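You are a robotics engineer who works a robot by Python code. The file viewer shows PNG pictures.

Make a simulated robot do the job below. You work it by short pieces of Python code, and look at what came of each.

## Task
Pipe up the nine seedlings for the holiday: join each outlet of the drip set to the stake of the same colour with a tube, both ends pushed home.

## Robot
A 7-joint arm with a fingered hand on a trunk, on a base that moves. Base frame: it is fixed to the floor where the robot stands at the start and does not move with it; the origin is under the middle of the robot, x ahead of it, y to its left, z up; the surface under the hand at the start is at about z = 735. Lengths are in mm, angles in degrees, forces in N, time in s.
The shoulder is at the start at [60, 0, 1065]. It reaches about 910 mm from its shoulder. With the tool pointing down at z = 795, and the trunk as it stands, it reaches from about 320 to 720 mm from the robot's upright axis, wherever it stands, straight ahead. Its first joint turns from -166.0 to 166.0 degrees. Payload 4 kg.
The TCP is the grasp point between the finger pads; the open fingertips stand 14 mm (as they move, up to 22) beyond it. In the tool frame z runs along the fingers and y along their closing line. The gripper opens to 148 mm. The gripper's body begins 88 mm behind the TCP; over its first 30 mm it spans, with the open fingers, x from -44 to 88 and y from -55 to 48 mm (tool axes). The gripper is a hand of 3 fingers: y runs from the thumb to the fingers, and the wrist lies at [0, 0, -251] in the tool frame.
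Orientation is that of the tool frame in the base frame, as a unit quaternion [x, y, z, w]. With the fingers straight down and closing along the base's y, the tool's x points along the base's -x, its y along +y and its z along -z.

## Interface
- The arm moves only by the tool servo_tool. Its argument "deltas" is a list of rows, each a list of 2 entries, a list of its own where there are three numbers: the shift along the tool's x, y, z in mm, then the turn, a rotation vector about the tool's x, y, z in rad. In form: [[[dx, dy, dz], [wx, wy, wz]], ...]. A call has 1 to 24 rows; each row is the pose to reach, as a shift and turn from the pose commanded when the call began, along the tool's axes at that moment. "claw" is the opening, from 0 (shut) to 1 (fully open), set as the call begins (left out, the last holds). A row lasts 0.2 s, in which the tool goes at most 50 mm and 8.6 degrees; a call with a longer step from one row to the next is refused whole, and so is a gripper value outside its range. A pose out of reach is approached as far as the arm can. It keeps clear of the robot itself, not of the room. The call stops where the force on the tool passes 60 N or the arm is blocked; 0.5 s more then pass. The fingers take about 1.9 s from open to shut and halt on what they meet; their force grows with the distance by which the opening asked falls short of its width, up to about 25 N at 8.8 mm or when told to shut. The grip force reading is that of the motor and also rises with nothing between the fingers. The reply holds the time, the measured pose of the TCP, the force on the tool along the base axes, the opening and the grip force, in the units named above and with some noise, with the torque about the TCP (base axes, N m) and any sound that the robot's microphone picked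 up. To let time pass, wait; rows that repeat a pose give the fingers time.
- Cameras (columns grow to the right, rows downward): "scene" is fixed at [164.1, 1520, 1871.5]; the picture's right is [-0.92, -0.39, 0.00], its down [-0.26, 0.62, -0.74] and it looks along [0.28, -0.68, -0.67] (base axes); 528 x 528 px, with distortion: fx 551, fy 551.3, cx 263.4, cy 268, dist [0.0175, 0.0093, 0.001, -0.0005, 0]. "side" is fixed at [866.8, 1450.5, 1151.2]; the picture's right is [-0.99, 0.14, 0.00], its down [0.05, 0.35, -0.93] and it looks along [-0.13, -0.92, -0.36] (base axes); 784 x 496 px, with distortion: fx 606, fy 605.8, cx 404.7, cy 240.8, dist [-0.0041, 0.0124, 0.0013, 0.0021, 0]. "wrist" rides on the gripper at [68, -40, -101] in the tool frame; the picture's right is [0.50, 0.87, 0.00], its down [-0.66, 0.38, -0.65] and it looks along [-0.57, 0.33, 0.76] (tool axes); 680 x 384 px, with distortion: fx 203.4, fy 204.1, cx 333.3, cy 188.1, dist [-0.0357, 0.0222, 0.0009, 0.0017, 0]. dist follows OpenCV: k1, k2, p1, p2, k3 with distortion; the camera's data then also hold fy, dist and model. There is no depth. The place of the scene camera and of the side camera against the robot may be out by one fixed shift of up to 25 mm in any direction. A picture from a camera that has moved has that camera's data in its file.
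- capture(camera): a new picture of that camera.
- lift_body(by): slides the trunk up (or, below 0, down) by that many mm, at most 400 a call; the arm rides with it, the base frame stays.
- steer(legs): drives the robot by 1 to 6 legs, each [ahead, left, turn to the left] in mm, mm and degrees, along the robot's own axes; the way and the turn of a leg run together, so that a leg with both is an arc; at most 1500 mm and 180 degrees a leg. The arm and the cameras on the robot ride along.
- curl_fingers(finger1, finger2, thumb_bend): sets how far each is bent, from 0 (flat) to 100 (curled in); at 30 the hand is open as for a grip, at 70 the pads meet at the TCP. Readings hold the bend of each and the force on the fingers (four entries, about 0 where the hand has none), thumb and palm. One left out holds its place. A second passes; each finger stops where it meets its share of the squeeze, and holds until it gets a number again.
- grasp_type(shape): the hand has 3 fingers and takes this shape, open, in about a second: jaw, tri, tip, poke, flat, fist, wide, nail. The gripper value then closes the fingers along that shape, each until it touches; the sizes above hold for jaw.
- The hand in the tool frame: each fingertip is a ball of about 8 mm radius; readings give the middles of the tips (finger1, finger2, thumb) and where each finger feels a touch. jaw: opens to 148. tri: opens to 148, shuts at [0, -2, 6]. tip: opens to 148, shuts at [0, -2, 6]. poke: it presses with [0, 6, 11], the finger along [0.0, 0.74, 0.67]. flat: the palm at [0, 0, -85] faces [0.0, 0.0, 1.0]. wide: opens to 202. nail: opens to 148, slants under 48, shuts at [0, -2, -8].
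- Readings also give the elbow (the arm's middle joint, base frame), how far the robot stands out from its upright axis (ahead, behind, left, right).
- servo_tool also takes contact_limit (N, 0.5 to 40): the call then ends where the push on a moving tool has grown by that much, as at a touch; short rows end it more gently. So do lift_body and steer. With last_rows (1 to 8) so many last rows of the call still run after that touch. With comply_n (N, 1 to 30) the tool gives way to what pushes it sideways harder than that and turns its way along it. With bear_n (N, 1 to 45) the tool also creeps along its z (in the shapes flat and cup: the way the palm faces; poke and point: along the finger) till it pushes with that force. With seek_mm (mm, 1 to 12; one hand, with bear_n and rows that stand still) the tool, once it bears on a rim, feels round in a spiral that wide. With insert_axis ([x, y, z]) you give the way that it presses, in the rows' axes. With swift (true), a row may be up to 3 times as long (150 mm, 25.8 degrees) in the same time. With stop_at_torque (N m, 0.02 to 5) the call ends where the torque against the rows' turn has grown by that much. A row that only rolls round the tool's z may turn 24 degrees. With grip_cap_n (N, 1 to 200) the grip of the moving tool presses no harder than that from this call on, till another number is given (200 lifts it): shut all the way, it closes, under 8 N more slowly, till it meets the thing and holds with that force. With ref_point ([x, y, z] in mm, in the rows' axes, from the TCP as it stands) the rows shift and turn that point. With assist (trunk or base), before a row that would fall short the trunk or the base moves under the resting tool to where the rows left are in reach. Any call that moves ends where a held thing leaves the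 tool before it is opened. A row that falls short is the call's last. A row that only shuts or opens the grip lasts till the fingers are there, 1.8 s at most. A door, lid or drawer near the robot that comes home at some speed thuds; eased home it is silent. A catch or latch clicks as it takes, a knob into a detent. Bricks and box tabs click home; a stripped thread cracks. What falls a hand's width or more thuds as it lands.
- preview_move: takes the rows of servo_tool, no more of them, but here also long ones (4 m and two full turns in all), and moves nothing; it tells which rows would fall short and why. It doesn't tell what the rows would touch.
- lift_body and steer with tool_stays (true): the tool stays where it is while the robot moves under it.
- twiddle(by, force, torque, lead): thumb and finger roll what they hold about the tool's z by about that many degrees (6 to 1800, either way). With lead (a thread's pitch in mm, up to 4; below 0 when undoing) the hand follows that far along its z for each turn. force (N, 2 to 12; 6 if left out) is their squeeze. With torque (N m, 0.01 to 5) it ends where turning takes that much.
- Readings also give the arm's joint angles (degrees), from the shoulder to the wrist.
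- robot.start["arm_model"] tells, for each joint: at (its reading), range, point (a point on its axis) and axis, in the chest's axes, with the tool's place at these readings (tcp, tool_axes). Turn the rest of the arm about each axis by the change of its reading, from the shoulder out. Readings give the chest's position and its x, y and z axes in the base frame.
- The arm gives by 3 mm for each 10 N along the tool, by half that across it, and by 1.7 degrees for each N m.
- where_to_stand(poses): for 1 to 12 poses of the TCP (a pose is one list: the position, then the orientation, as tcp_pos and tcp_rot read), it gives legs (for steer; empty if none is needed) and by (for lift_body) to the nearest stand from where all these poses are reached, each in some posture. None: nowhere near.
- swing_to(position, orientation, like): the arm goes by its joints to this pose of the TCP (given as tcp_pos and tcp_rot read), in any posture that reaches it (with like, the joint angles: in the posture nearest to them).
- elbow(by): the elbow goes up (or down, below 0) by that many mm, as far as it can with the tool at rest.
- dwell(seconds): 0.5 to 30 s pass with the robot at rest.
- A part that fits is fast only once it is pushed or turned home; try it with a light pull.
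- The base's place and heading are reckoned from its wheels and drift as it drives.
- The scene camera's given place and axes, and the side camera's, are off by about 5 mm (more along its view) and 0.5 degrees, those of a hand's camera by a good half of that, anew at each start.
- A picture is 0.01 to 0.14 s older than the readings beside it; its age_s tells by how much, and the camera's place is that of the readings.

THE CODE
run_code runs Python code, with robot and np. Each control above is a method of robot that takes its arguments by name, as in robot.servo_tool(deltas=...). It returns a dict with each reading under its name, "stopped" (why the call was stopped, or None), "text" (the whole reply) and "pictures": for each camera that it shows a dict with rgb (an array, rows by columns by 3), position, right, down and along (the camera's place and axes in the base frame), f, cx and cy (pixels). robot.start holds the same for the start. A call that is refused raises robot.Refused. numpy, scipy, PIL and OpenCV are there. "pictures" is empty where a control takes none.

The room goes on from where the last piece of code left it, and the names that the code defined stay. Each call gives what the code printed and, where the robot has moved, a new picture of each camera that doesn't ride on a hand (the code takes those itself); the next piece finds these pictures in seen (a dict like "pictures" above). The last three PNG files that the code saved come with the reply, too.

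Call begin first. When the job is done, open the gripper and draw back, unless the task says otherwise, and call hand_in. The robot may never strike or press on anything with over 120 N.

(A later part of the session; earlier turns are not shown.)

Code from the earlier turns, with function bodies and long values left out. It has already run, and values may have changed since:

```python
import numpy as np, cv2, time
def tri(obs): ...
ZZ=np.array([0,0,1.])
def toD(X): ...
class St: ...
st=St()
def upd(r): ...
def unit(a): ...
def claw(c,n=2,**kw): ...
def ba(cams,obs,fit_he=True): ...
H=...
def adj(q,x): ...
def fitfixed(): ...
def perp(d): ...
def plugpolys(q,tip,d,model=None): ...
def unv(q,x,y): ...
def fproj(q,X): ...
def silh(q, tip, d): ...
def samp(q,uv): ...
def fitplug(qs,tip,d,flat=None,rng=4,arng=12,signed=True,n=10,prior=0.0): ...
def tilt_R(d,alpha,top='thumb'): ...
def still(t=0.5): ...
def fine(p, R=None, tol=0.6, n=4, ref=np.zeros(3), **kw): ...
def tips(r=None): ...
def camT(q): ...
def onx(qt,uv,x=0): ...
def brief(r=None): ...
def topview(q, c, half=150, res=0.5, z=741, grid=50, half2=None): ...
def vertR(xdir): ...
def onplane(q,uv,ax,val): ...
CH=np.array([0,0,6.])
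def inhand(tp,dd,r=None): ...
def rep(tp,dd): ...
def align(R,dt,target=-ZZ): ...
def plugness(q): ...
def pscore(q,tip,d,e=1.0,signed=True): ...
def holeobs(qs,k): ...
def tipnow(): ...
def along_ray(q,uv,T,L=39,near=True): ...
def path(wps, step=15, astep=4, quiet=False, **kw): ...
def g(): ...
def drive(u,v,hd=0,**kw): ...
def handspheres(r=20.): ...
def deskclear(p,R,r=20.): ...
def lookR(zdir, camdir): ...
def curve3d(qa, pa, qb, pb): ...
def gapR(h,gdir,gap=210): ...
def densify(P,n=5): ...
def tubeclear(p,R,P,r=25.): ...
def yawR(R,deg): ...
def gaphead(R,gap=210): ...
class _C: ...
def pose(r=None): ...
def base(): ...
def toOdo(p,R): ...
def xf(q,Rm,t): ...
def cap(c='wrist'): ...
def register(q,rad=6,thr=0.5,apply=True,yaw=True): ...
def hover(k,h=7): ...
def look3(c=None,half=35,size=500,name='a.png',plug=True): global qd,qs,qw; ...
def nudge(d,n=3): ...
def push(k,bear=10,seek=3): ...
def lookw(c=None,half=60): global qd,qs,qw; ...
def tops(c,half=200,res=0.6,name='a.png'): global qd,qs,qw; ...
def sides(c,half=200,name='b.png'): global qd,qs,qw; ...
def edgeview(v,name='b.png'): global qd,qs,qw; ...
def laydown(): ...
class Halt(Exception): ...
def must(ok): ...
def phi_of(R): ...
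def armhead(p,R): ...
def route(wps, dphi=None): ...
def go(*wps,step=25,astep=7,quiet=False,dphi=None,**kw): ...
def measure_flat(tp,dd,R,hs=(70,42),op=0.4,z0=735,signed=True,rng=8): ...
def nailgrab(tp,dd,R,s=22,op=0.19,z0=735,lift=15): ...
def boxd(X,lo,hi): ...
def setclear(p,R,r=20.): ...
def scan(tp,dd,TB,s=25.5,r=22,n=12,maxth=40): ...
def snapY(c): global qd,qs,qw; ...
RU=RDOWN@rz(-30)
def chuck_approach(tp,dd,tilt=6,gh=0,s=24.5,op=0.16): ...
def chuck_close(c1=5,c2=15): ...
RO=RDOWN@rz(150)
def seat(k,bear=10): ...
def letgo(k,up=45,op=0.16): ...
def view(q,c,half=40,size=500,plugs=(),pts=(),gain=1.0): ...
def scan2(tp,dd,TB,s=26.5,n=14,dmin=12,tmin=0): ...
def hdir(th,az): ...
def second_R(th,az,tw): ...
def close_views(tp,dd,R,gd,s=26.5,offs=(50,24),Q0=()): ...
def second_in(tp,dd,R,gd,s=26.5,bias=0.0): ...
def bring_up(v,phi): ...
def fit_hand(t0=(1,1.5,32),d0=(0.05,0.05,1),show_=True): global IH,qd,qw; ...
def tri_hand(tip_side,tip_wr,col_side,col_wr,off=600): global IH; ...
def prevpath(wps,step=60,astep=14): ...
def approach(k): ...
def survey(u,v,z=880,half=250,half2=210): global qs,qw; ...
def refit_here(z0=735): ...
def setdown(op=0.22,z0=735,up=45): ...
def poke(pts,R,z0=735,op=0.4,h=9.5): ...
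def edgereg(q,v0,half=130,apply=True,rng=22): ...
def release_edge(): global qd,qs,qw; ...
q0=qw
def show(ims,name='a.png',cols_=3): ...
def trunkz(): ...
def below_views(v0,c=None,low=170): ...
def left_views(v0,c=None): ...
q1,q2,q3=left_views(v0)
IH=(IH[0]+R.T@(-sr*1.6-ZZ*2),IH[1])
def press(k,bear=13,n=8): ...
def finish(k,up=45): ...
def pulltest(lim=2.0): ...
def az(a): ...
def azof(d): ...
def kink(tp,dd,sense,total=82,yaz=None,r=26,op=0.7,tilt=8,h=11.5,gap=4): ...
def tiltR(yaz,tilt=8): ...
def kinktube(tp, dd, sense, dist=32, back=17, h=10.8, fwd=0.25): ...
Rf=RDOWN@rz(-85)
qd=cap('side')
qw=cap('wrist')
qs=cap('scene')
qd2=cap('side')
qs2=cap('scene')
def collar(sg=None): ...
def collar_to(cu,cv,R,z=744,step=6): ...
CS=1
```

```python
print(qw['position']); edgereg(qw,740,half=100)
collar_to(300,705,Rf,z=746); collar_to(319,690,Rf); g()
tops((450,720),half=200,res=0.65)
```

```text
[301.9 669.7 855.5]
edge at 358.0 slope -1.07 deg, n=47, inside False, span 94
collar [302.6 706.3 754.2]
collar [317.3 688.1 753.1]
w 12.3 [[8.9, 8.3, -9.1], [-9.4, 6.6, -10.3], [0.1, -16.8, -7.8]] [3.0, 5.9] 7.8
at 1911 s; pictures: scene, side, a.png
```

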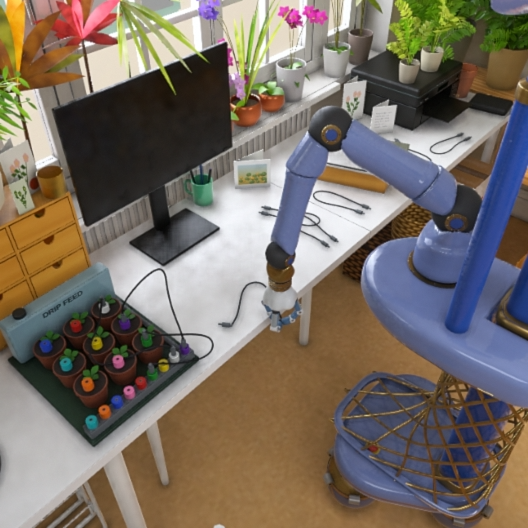

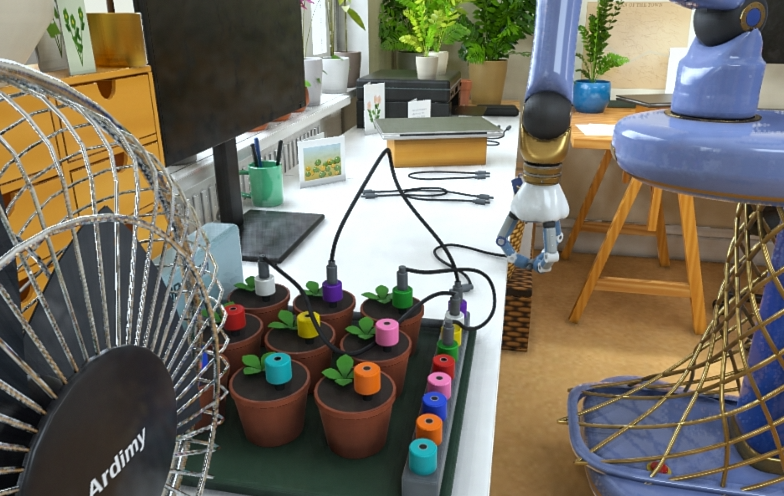

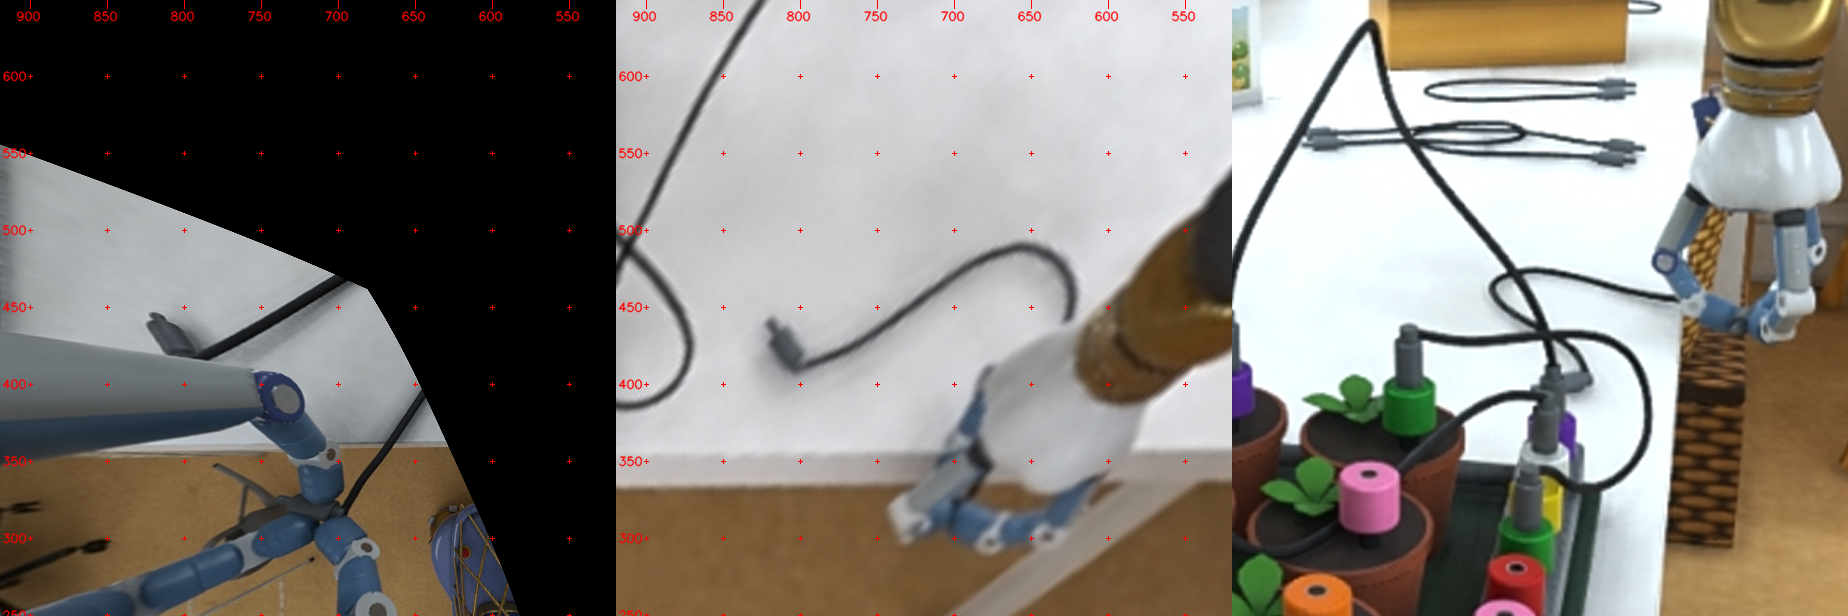

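```python
collar_to(322,600,Rf,z=742); collar_to(320,620,Rf,z=740); g()
tops((450,680),half=200,res=0.65)
```

```text
collar [321.5 600.1 750.6]
collar [320.7 620.3 748.3]
w 11.9 [[8.9, 8.3, -9.1], [-9.4, 6.6, -10.3], [0.1, -16.8, -7.8]] [4.7, 3.6] 6.7
at 1916 s; pictures: scene, side, a.png
```

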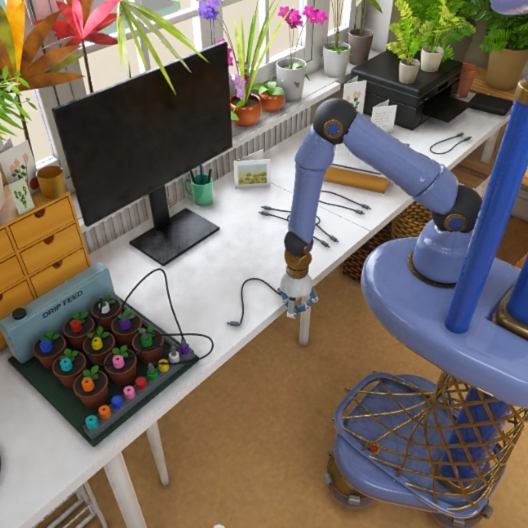

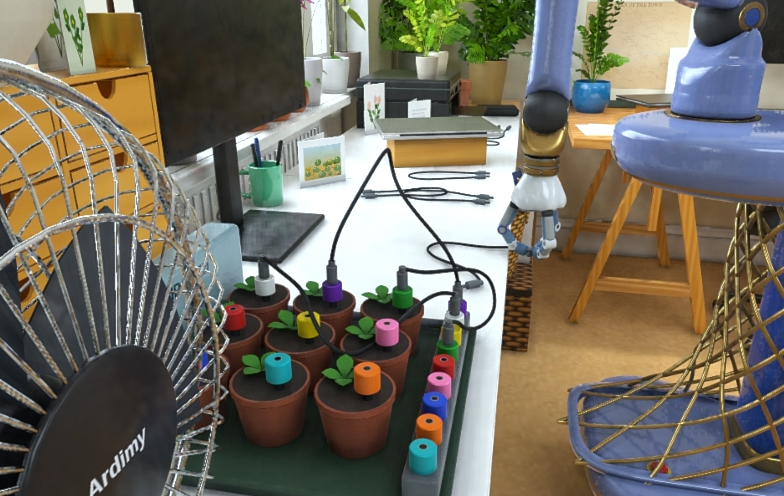

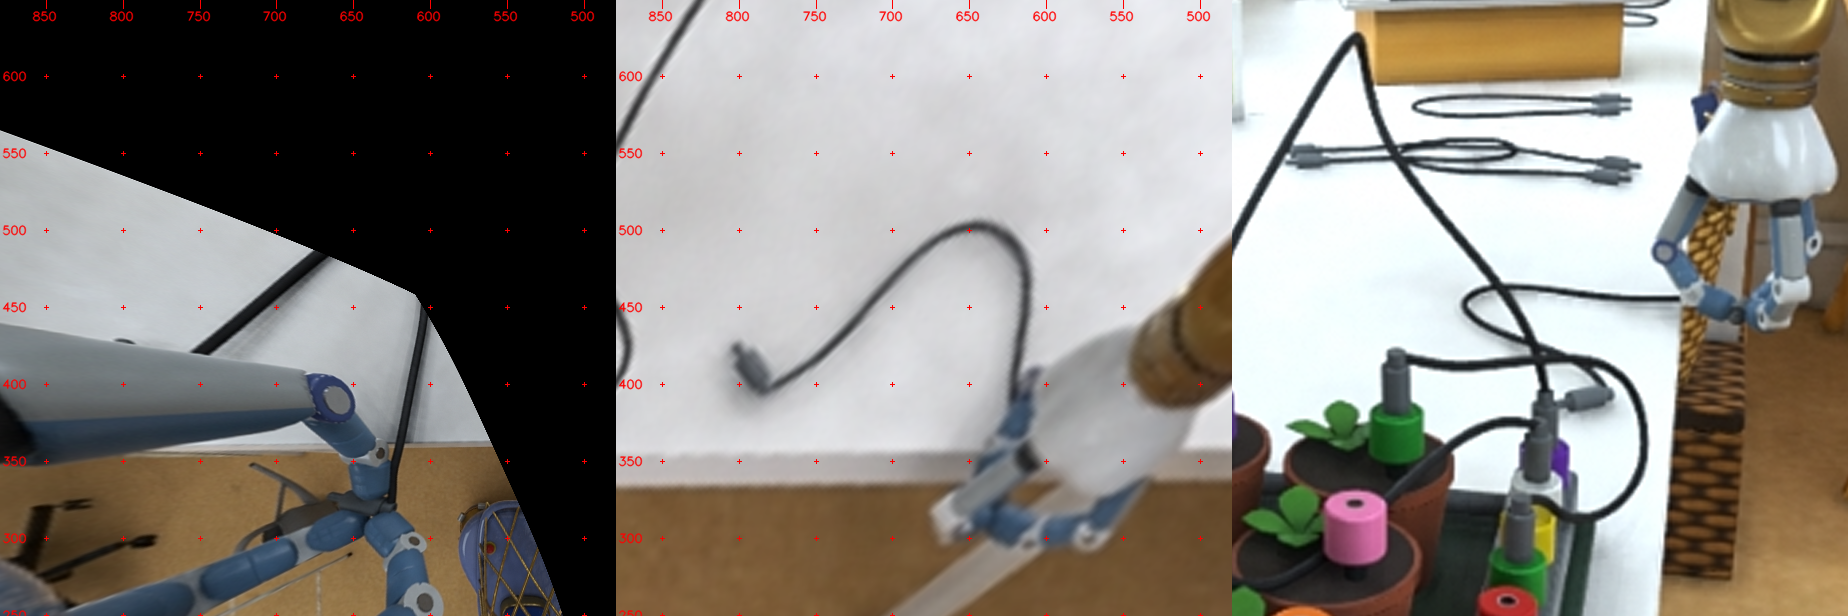

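```python
collar_to(319,622,Rf,z=739)
c=collar(); c[2]=720
claw(0.2,n=3,grip_cap_n=200); still(1.5)
qd=cap('side'); qs=cap('scene'); qw=cap('wrist')
show([view(qw,c,60,500),view(qd,c,70,500),view(qs,c+np.array([95,40,15]),170,500)],'b.png')
```

```text
collar [318.6 621.4 747.5]
at 1920 s; pictures: scene, side, b.png
```

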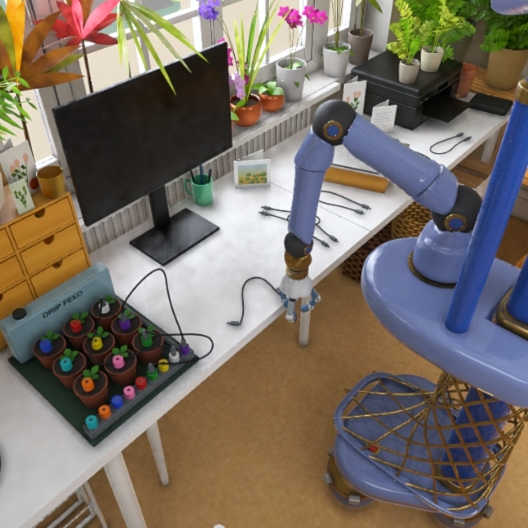

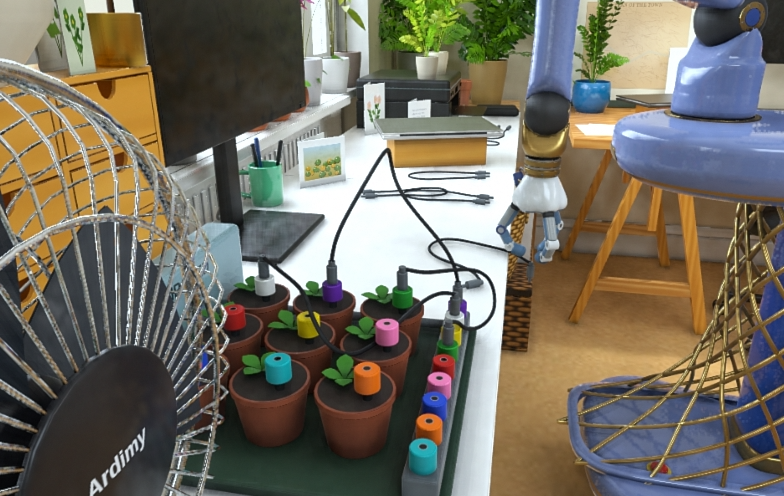

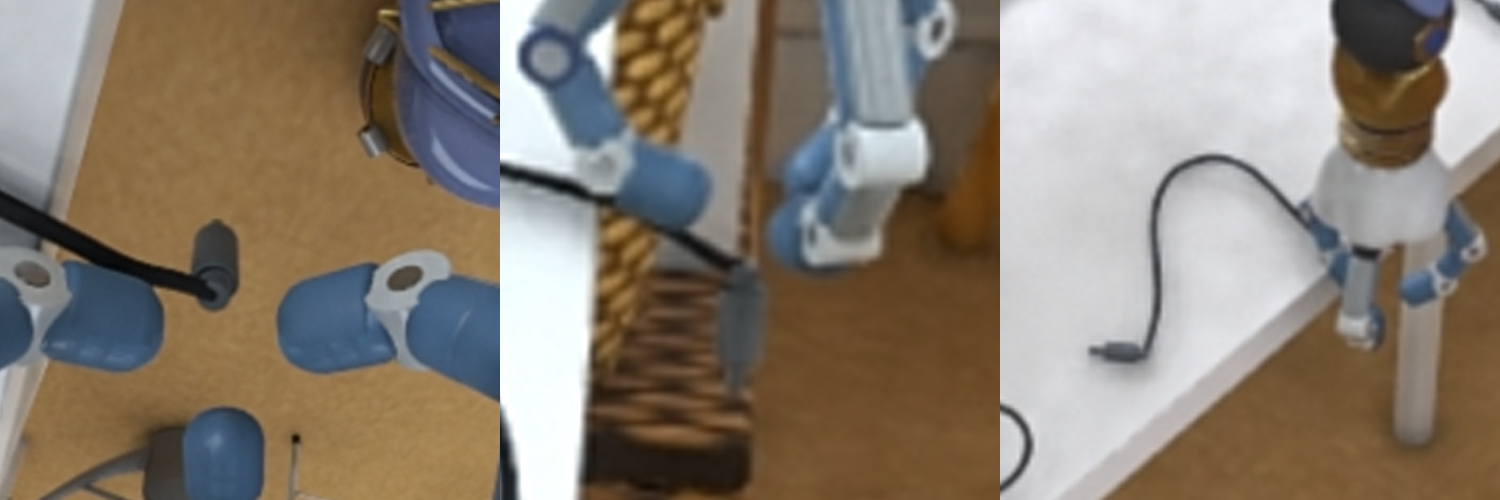

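```python
def plumb_fit(wc,wt,sc,stp):
    Xc,e1=tri([(qw,unv(qw,*wc)),(qd,unv(qd,sc[0]-500,sc[1]))]); Xt,e2=tri([(qw,unv(qw,*wt)),(qd,unv(qd,stp[0]-500,stp[1]))])
    print(Xc,Xt,e1,e2,np.linalg.norm(Xt-Xc))
    tp=(Xt+Xc)/2-ZZ*19.3; return tp,-ZZ*1.0
def to_chuck(tp,dd):
    global q0,q1,qd
    p,R=pose(); q0=qw
    go((p+ZZ*50,R),step=10,quiet=True)
    upd(robot.grasp_type(shape='jaw')); claw(0.3)
    c=tp-dd*24.5
    go((c+np.array([-8,0,80]),RU),step=20,astep=8); still(0.7)
    q1=cap('wrist'); qd=cap('side')
    t1,d1,s_=fitplug([q0,q1],tp,dd,signed=False,rng=3,arng=3,prior=0.1); print(t1,d1,s_)
    show([view(q,t1-d1*19,45,450,plugs=[(t1,d1)],gain=1.3) for q in (q0,q1,qd)],'a.png')
    return t1,d1
tp,dd=plumb_fit((213,297),(219,226),(742,268),(735,392))
tp,dd=to_chuck(tp,dd)
```

```text
[321.2 636.9 720.7] [320.6 635.6 682.5] [array([0.6, 0.3]), array([-0.3,  0. ])] [array([0.8, 0.4]), array([-0.4,  0. ])] 38.249880880456836
t 1926.5 p [313.3 636.3 787.1] F [-0.3 -0.  -0.8] w 44.4 0.0 J [-25, 44, 8, 127, -30, 11, -59] []
[322.2 635.7 684.3] [-0.  0. -1.] 1.5563373447700897
at 1927 s; pictures: scene, side, a.png
```

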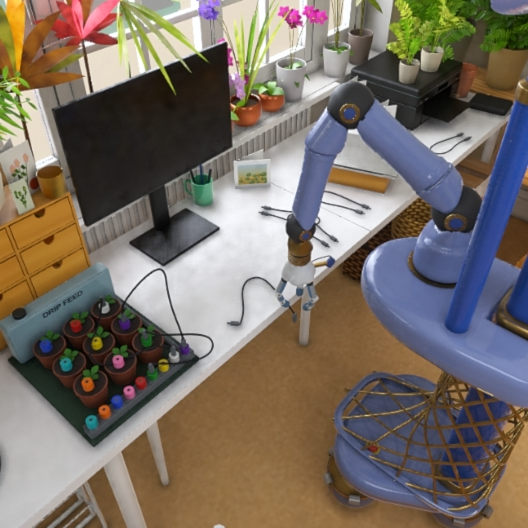

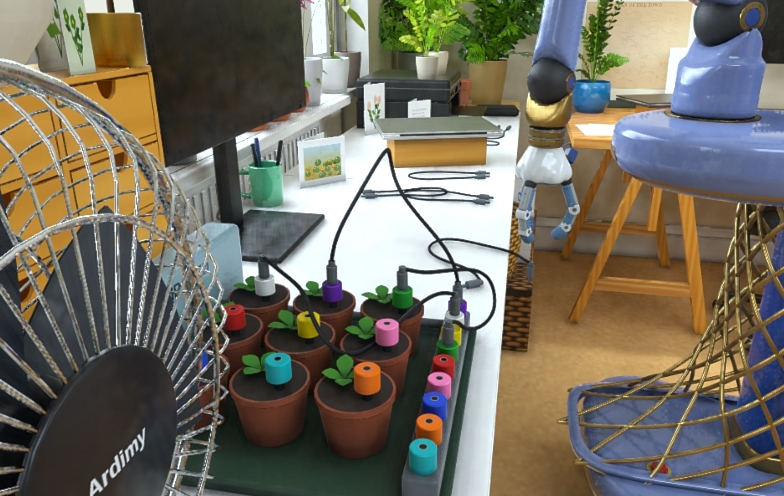

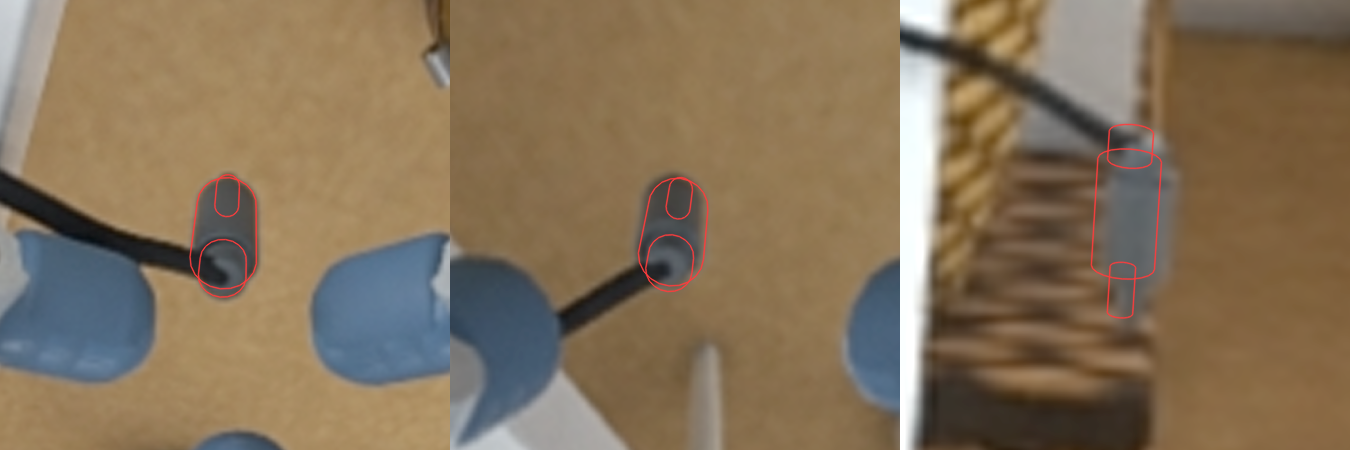

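```python
tp=np.array([321.7,635.8,683.7]); c=tp-dd*24.5
for tilt in (6,10,14):
  for gh in (0,-10):
    h=np.array([-np.sin(np.radians(tilt)),0,np.cos(np.radians(tilt))]); R,gd_=gapR(h,az(gh),210)
    print(tilt,gh,[round(float(deskclear(c+ZZ*dz-R@CH,R,r)[0]),1) for dz in (0,10,20) for r in (20,15)])
```

```text
6 0 [10.8, 12.8, 11.7, 14.2, 13.5, 15.7]
6 -10 [5.6, 8.1, 7.0, 10.2, 9.4, 12.1]
10 0 [12.9, 15.1, 12.9, 15.3, 14.7, 17.0]
10 -10 [8.1, 10.6, 8.1, 11.3, 10.8, 13.6]
14 0 [14.1, 16.5, 14.1, 16.5, 15.8, 18.0]
14 -10 [9.3, 12.4, 9.4, 12.5, 12.0, 14.8]
at 1927 s; pictures: none, as the robot has not moved
```

```python
Rg=chuck_approach(tp,dd,tilt=6,gh=-6,s=25); still(0.5)
q1=cap('wrist'); qd=cap('side'); rep(tp,dd)
show([view(q,tp-dd*19,45,450,plugs=[(tp,dd)],gain=1.3) for q in (q1,qd)],'a.png')
```

```text
err [ 0.3 -1.1  0.6]
tip in tool [ 2.6  0.6 30.4] dir [0.09, 0.07, 0.99] theta 7 axis at z=6: [ 0.3 -1.1  6. ] s=24.6
at 1937 s; pictures: scene, side, a.png
```

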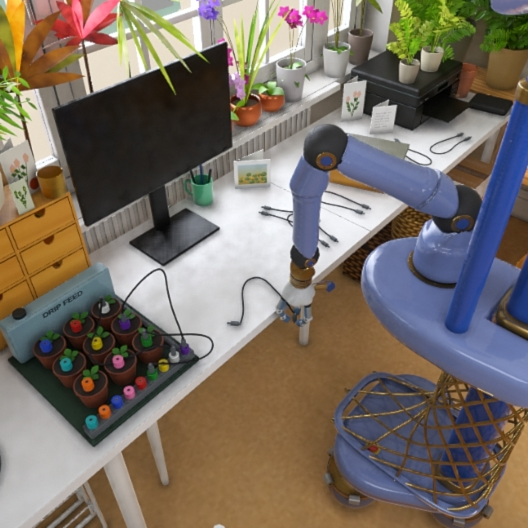

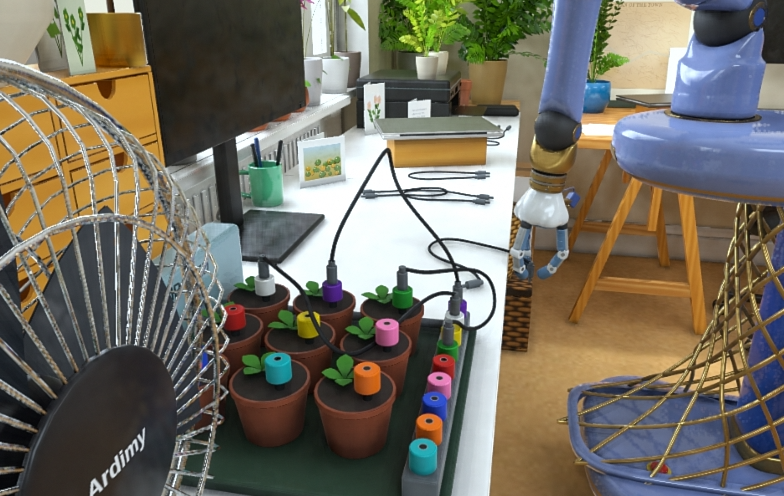

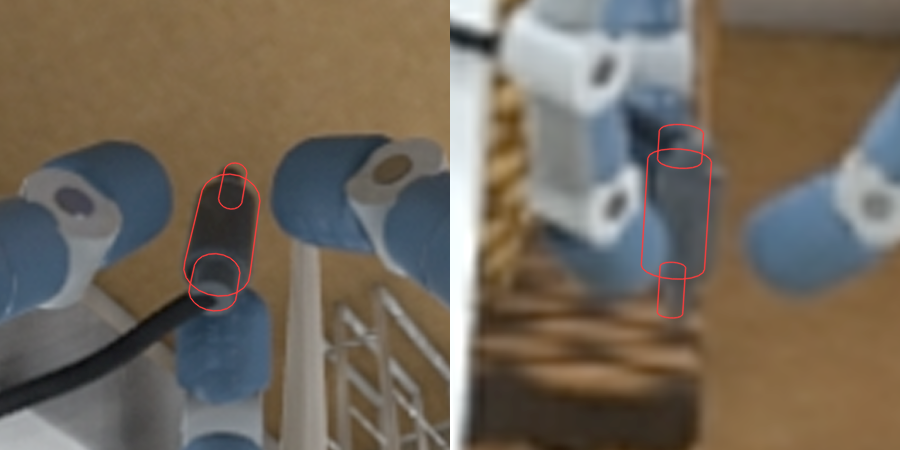

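```python
def carry_first(vk):
    global IH
    IH=(np.array([0,0,29.5]),np.array([0,0,1.]))
    p,R=pose(); go((p+ZZ*40,R),step=8,quiet=True); g()
    if st.r['gripper_width']<6: raise Halt('lost')
    bu,bv,_=base(); dz=trunkz()-1040
    go(((345,p[1],950),RU),((335,p[1],1165),RU),((300,bv+40,1165),RU),step=18,quiet=True); g()
    drive(-90,820); 
    if abs(dz)>30: upd(robot.lift_body(by=-dz,tool_stays=True))
    go(((280,850,1120),RO),dphi=180,step=15,astep=7); g()
    go(((290,900,930),RO),step=18); g()
    fit_hand((0,0,29.5),(0,0,1))
chuck_close(); carry_first(H['o_yellow'][1])
```

```text
w 9.2 [[10.5, 5.9, 5.5], [-10.7, 5.5, 6.2], [-0.5, -12.3, 6.2]] [4.8, 4.8] 4.4
w 8.5 [[10.2, 5.9, 6.2], [-9.7, 5.0, 5.9], [-0.5, -10.5, 5.0]] [14.1, 13.5] 13.4
[[6.5, 3.4, 6.2], [-5.4, 3.9, 5.5], [0.5, -6.6, 5.4]]
w 8.5 [[10.2, 5.9, 6.2], [-9.7, 5.0, 5.9], [-0.5, -10.5, 5.0]] [14.0, 13.3] 13.2
w 8.6 [[9.4, 4.9, 5.0], [-9.8, 4.4, 5.8], [-0.5, -10.5, 5.0]] [14.3, 13.8] 12.8
base [-86.3 801.8   1. ] t 1952.3 p [ 254.7  846.8 1164.8] F [-0.6 -0.4  0.2] w 8.6 15.2 J [6, -13, 11, 119, 3, 74, -115] ['touch: [[6.3, 3.1, 4.9], [-6.6, 2.9, 5.5], [-0.1, -5.5, 4.1]]']
t 1961.2 p [ 280.4  850.2 1120.9] F [ 0.1 -0.8  0.1] w 8.6 14.7 J [30, -10, 31, 107, 5, 83, 62] ['touch: [[5.5, 2.4, 4.8], [-5.8, 2.7, 4.9], [0.8, -5.7, 4.2]]']
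w 8.6 [[9.4, 4.9, 5.0], [-9.8, 4.4, 5.8], [-0.5, -10.5, 5.0]] [14.3, 13.9] 12.6
t 1964.1 p [291.  901.4 927. ] F [-0.2 -0.5 -0.1] w 8.6 15.0 J [21, 7, 38, 127, -6, 47, 82] ['touch: [[6.3, 3.2, 4.6], [-5.7, 1.9, 4.9], [-0.2, -6.6, 5.1]]']
w 8.6 [[9.4, 4.9, 5.0], [-9.8, 4.4, 5.8], [-0.5, -10.5, 5.0]] [14.4, 14.0] 12.6
at 1966 s; pictures: scene, side, a.png
```

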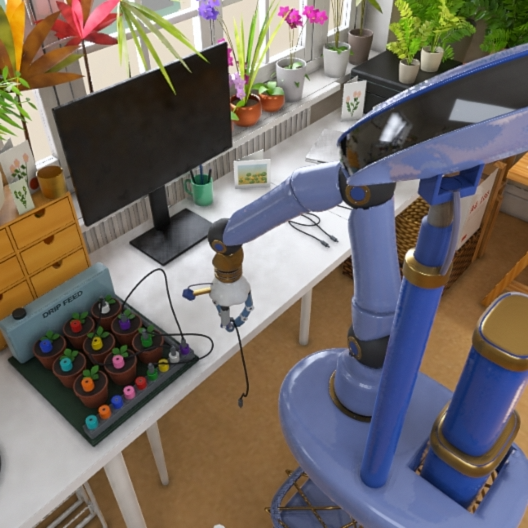

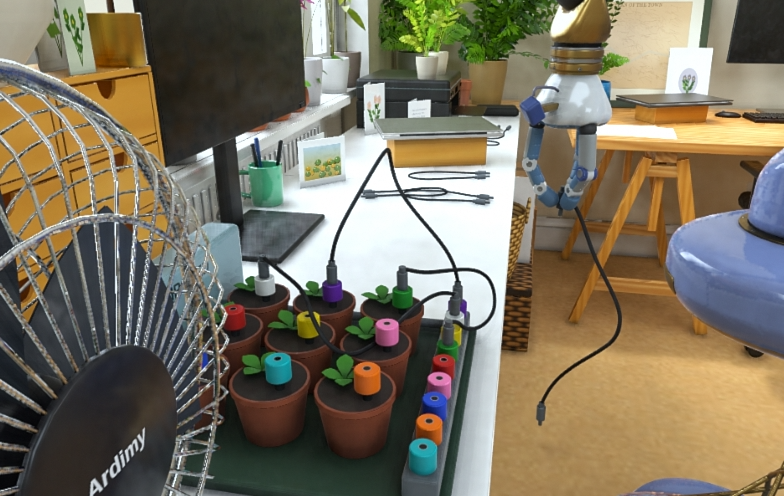

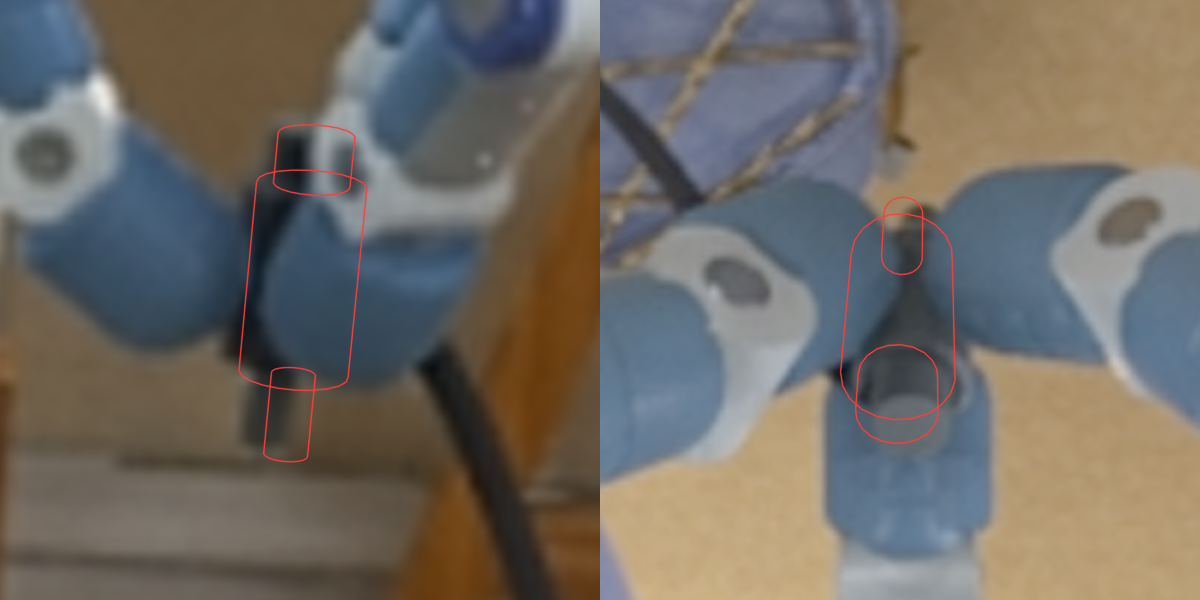

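```python
IH=(np.array([0.6,1.0,28.6]),unit([0.01,0.02,1.]))
k='o_yellow'
def to_outlet(k):
    go(((300,H[k][1]-10,910),RO),(H[k]+ZZ*65-RO@IH[0],RO),step=15); still()
    print('elbow',toD(st.r['elbow']))
    q=register(cap('wrist'),rad=10); look3(H[k]+ZZ*30,half=60)
to_outlet(k)
```

```text
t 1970.1 p [ 410.2 1027.9  889.2] F [ 0.4 -0.7 -0.3] w 8.6 14.9 J [-1, 37, 35, 96, -25, 56, 106] ['touch: [[5.9, 2.6, 5.2], [-6.0, 2.9, 5.3], [0.5, -5.8, 4.8]]']
elbow [ 198.1  839.2 1292.4]
reg [('o_yellow', [1.5, 1.5]), ('o_red', [2.2, 1.8])]
shift [1.9 1.6] yaw -0.04 n 2
at 1973 s; pictures: scene, side, a.png
```

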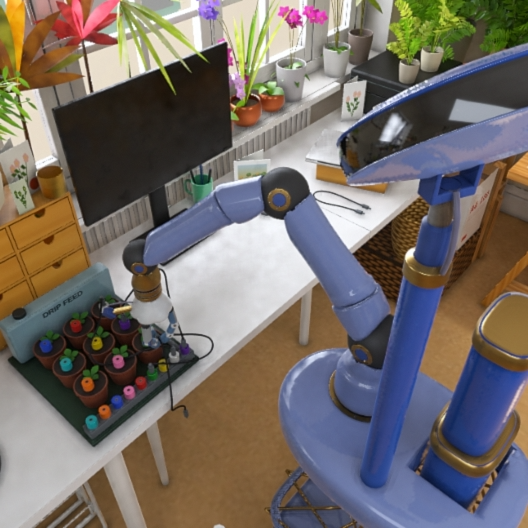

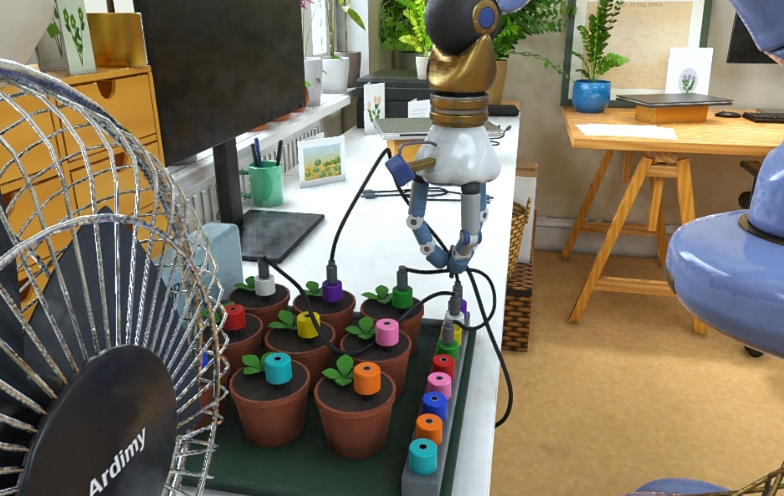

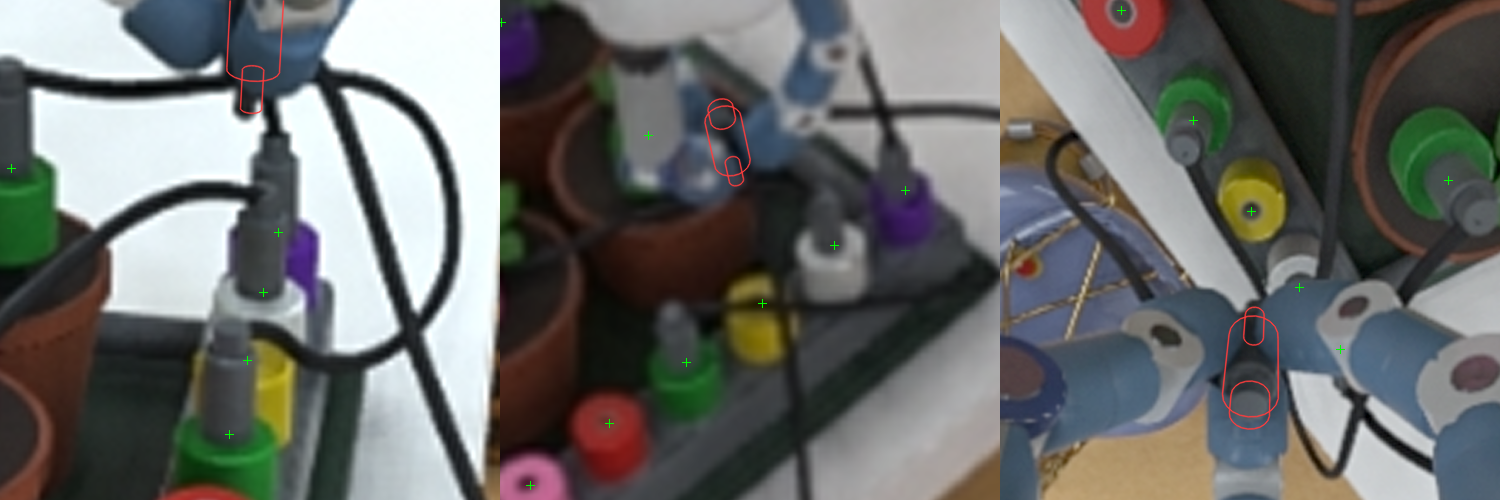

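```python
approach(k)
```

```text
reg [('o_yellow', [1.0, 0.2]), ('o_red', [1.5, 0.8])]
shift [1.3 0.5] yaw -0.04 n 2
hover err [ 0.5 -0.8  1.4]
w 8.6 [[9.4, 4.9, 5.0], [-10.6, 5.2, 5.6], [-0.5, -10.5, 5.0]] [14.3, 14.0] 12.4
at 1982 s; pictures: scene, side, a.png
```

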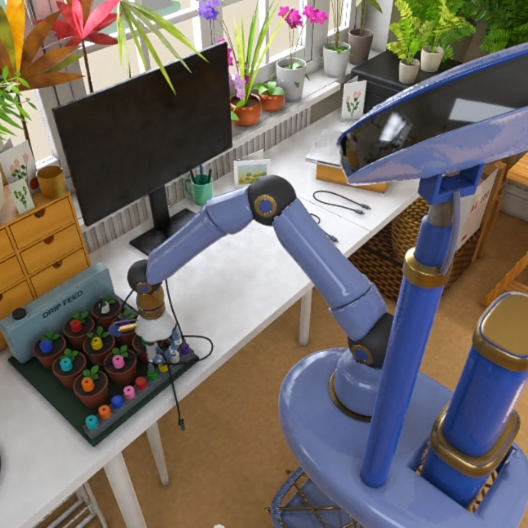

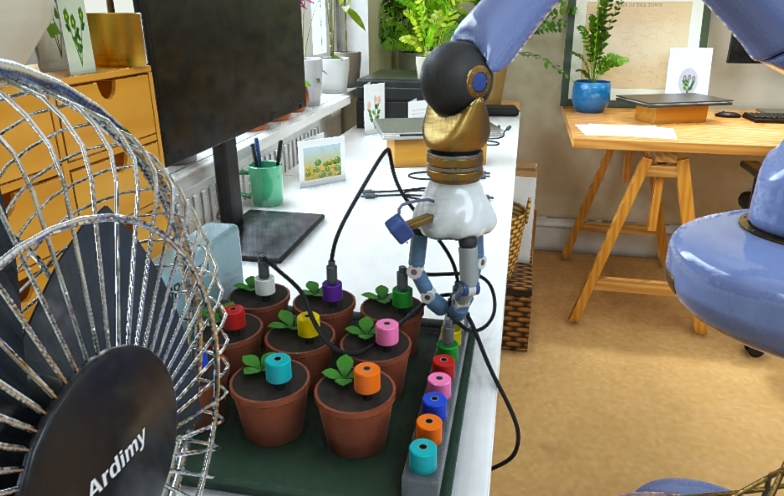

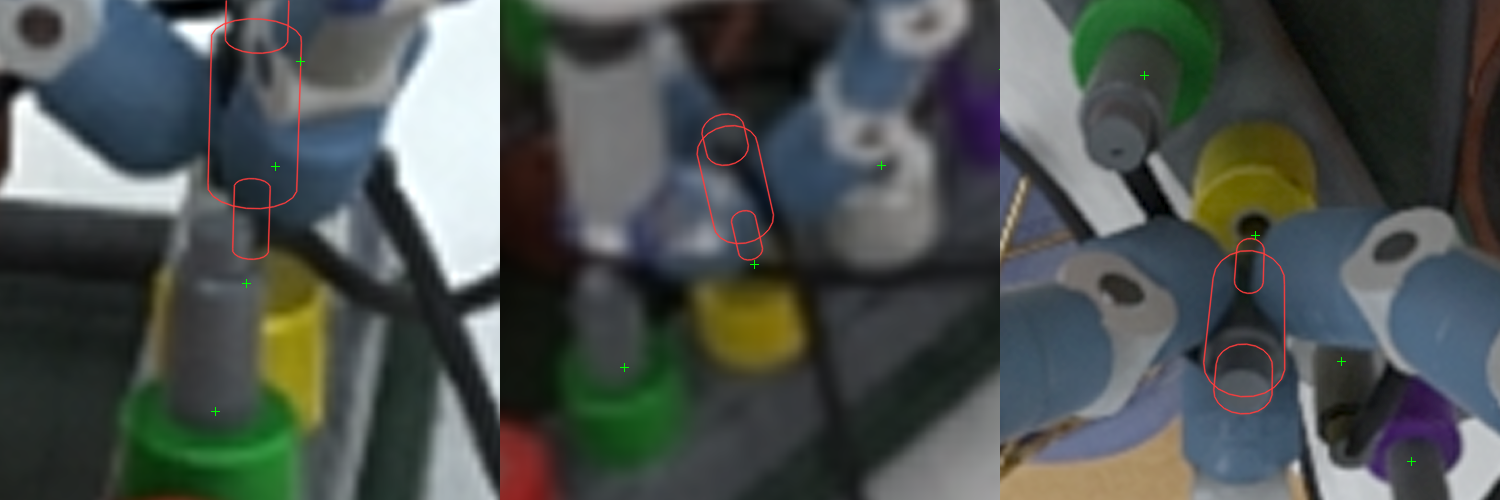

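```python
nudge((1.0,0.4,0)); finish(k)
```

```text
nudged [0.6 0.4 1.4]
touch: tip rel [ 0.6  1.1 -2.1] stopped in row 10: the force on the tool changed by as much as was asked; the commanded pose now lies on the row's line, as far along as the tool got [-1.2  0.2 -0.5] None
w 8.6 [[9.4, 4.9, 5.0], [-10.6, 5.2, 5.6], [-0.5, -10.5, 5.0]] [15.3, 14.5] 12.2
seek: tip rel [ 1.1  2.  -6.6]
t 2001.8 p [ 412.9 1032.4  815.6] F [-0.3 -0.3  4.7] w 8.7 15.0 J [-4, 44, 30, 97, -27, 48, 106] ['touch: [[5.7, 2.8, 4.6], [-6.6, 3.2, 5.7], [0.4, -6.0, 4.9]]', 'the tool went since the first touch: [0.1, 0.2, -4.2]']
w 8.7 [[11.2, 6.1, 4.9], [-10.4, 5.5, 5.9], [-0.5, -10.5, 5.0]] [15.5, 15.7] 14.5
heard None
press: tip rel [ 1.1  1.1 -8.6]
t 2003.7 p [ 412.7 1031.5  813.6] F [-3.3 -0.   9.7] w 8.8 14.9 J [-4, 44, 30, 97, -27, 47, 106] ['touch: [[6.4, 3.0, 5.4], [-6.2, 3.1, 6.6], [0.2, -5.5, 5.0]]']
w 8.8 [[11.2, 6.1, 4.9], [-10.4, 5.5, 5.9], [-0.5, -10.5, 5.0]] [17.6, 16.6] 15.0
heard None
NO SNAP
at 2004 s; pictures: scene, side, a.png
```

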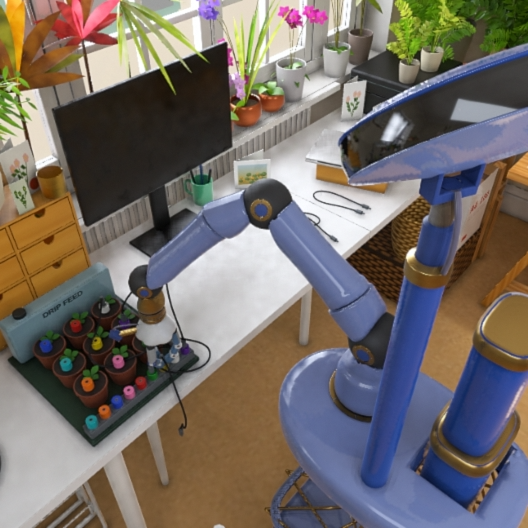

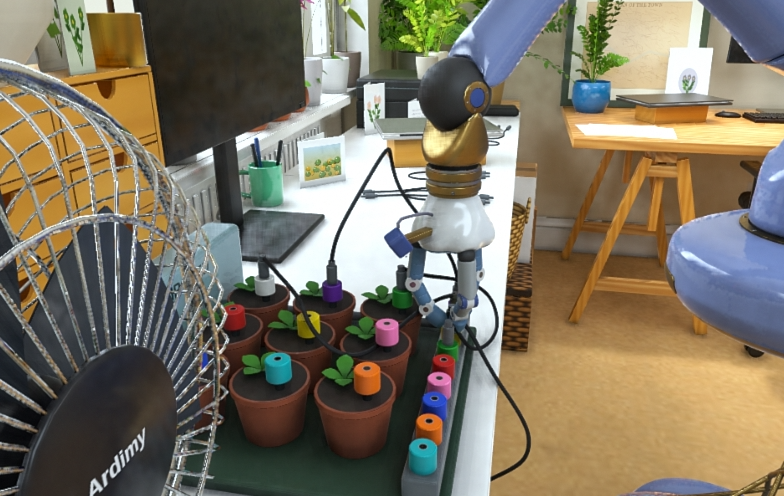

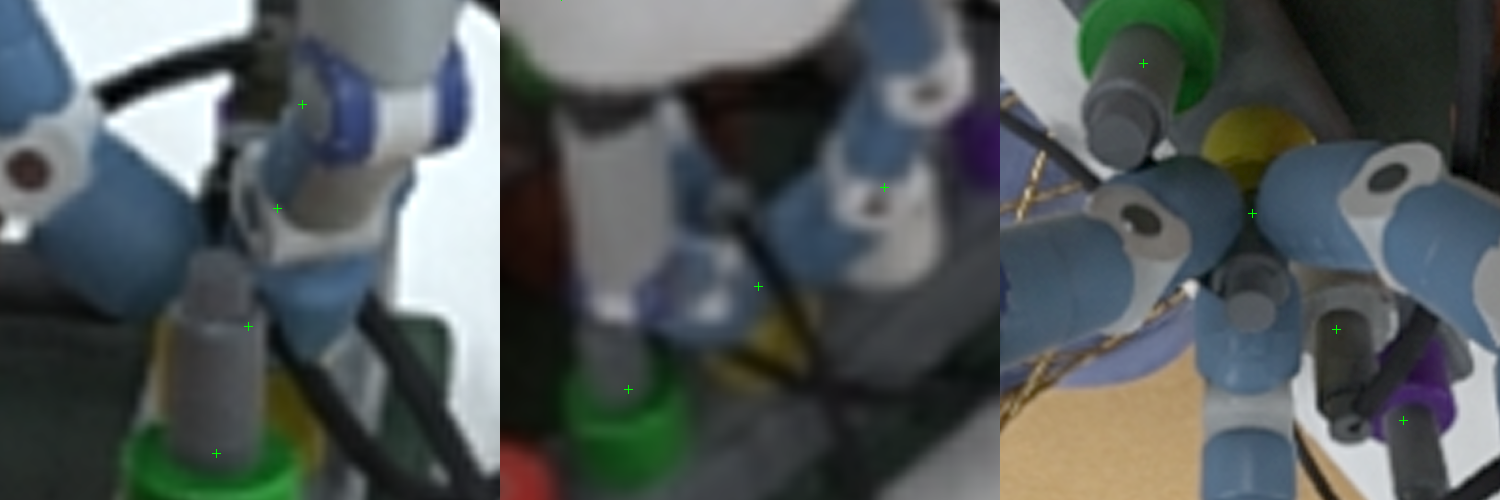

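```python
t=H[k]-ZZ*7.5
show([view(q,H[k]+ZZ*12,32,600,plugs=[(t,-ZZ)],gain=1.6) for q in (qd,qs,qw)],'a.png'); print(st.r['touch'],st.r['moment'],st.r['finger forces'])
```

```text
[[6.3, 3.3, 4.9], [-5.6, 2.8, 6.0], [-0.4, -5.9, 5.3]] [-0.03, 0.0, 0.0] [17.6, 16.6, 0.0, 0.0, 15.0, 0.0]
at 2004 s; pictures: a.png
```

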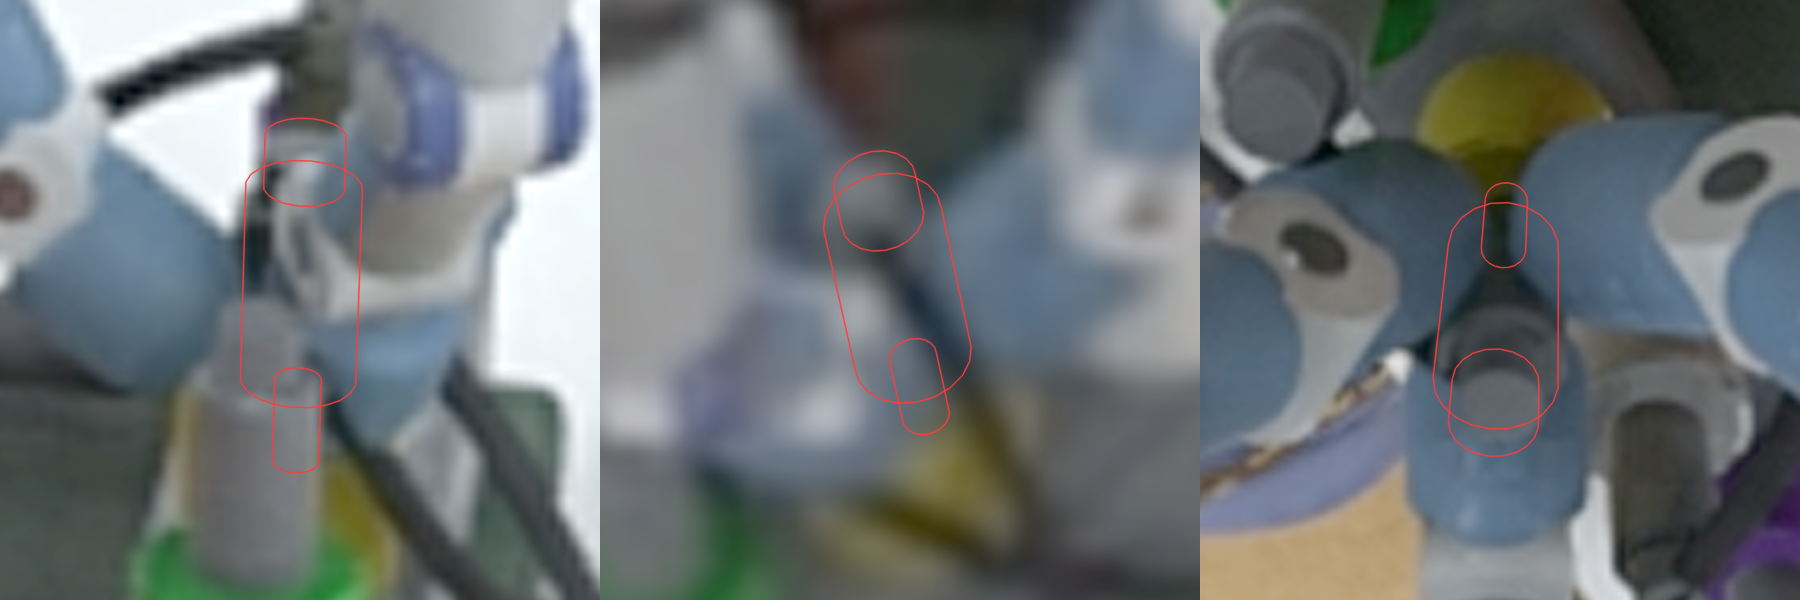

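```python
nudge((-1.3,-0.7,0.3)); brief(); h=press(k,15); print(h)
if h and 'snap' in str(h):
    if pulltest(): letgo(k)
look3(H[k]+ZZ*12,plug=False)
```

```text
nudged [-1.3  0.7 -0.9]
t 2005.0 p [ 411.5 1032.2  812.7] F [-0.6  0.3  7.3] w 8.8 14.6 J [-4, 44, 30, 97, -27, 47, 106] ['touch: [[5.4, 2.9, 5.2], [-6.3, 3.3, 6.0], [0.0, -6.0, 5.0]]']
press: tip rel [ -0.5   1.3 -11.4]
t 2006.8 p [ 411.  1031.7  810.8] F [-3.1  0.4 12.9] w 8.8 14.9 J [-4, 44, 30, 97, -27, 46, 106] ['touch: [[5.5, 3.0, 4.4], [-6.0, 3.7, 5.0], [-0.5, -5.5, 4.0]]', 'heard: snap']
w 8.8 [[11.6, 4.9, 5.3], [-10.4, 5.5, 5.9], [-0.5, -10.5, 5.0]] [22.2, 16.2] 14.9
snap
pull [(811.0, 11.1), (811.1, 8.2), (811.2, 6.4), (811.2, 6.1), (811.3, 2.9), (812.3, 0.8), (812.5, -2.1)] None
at 2016 s; pictures: scene, side, a.png
```

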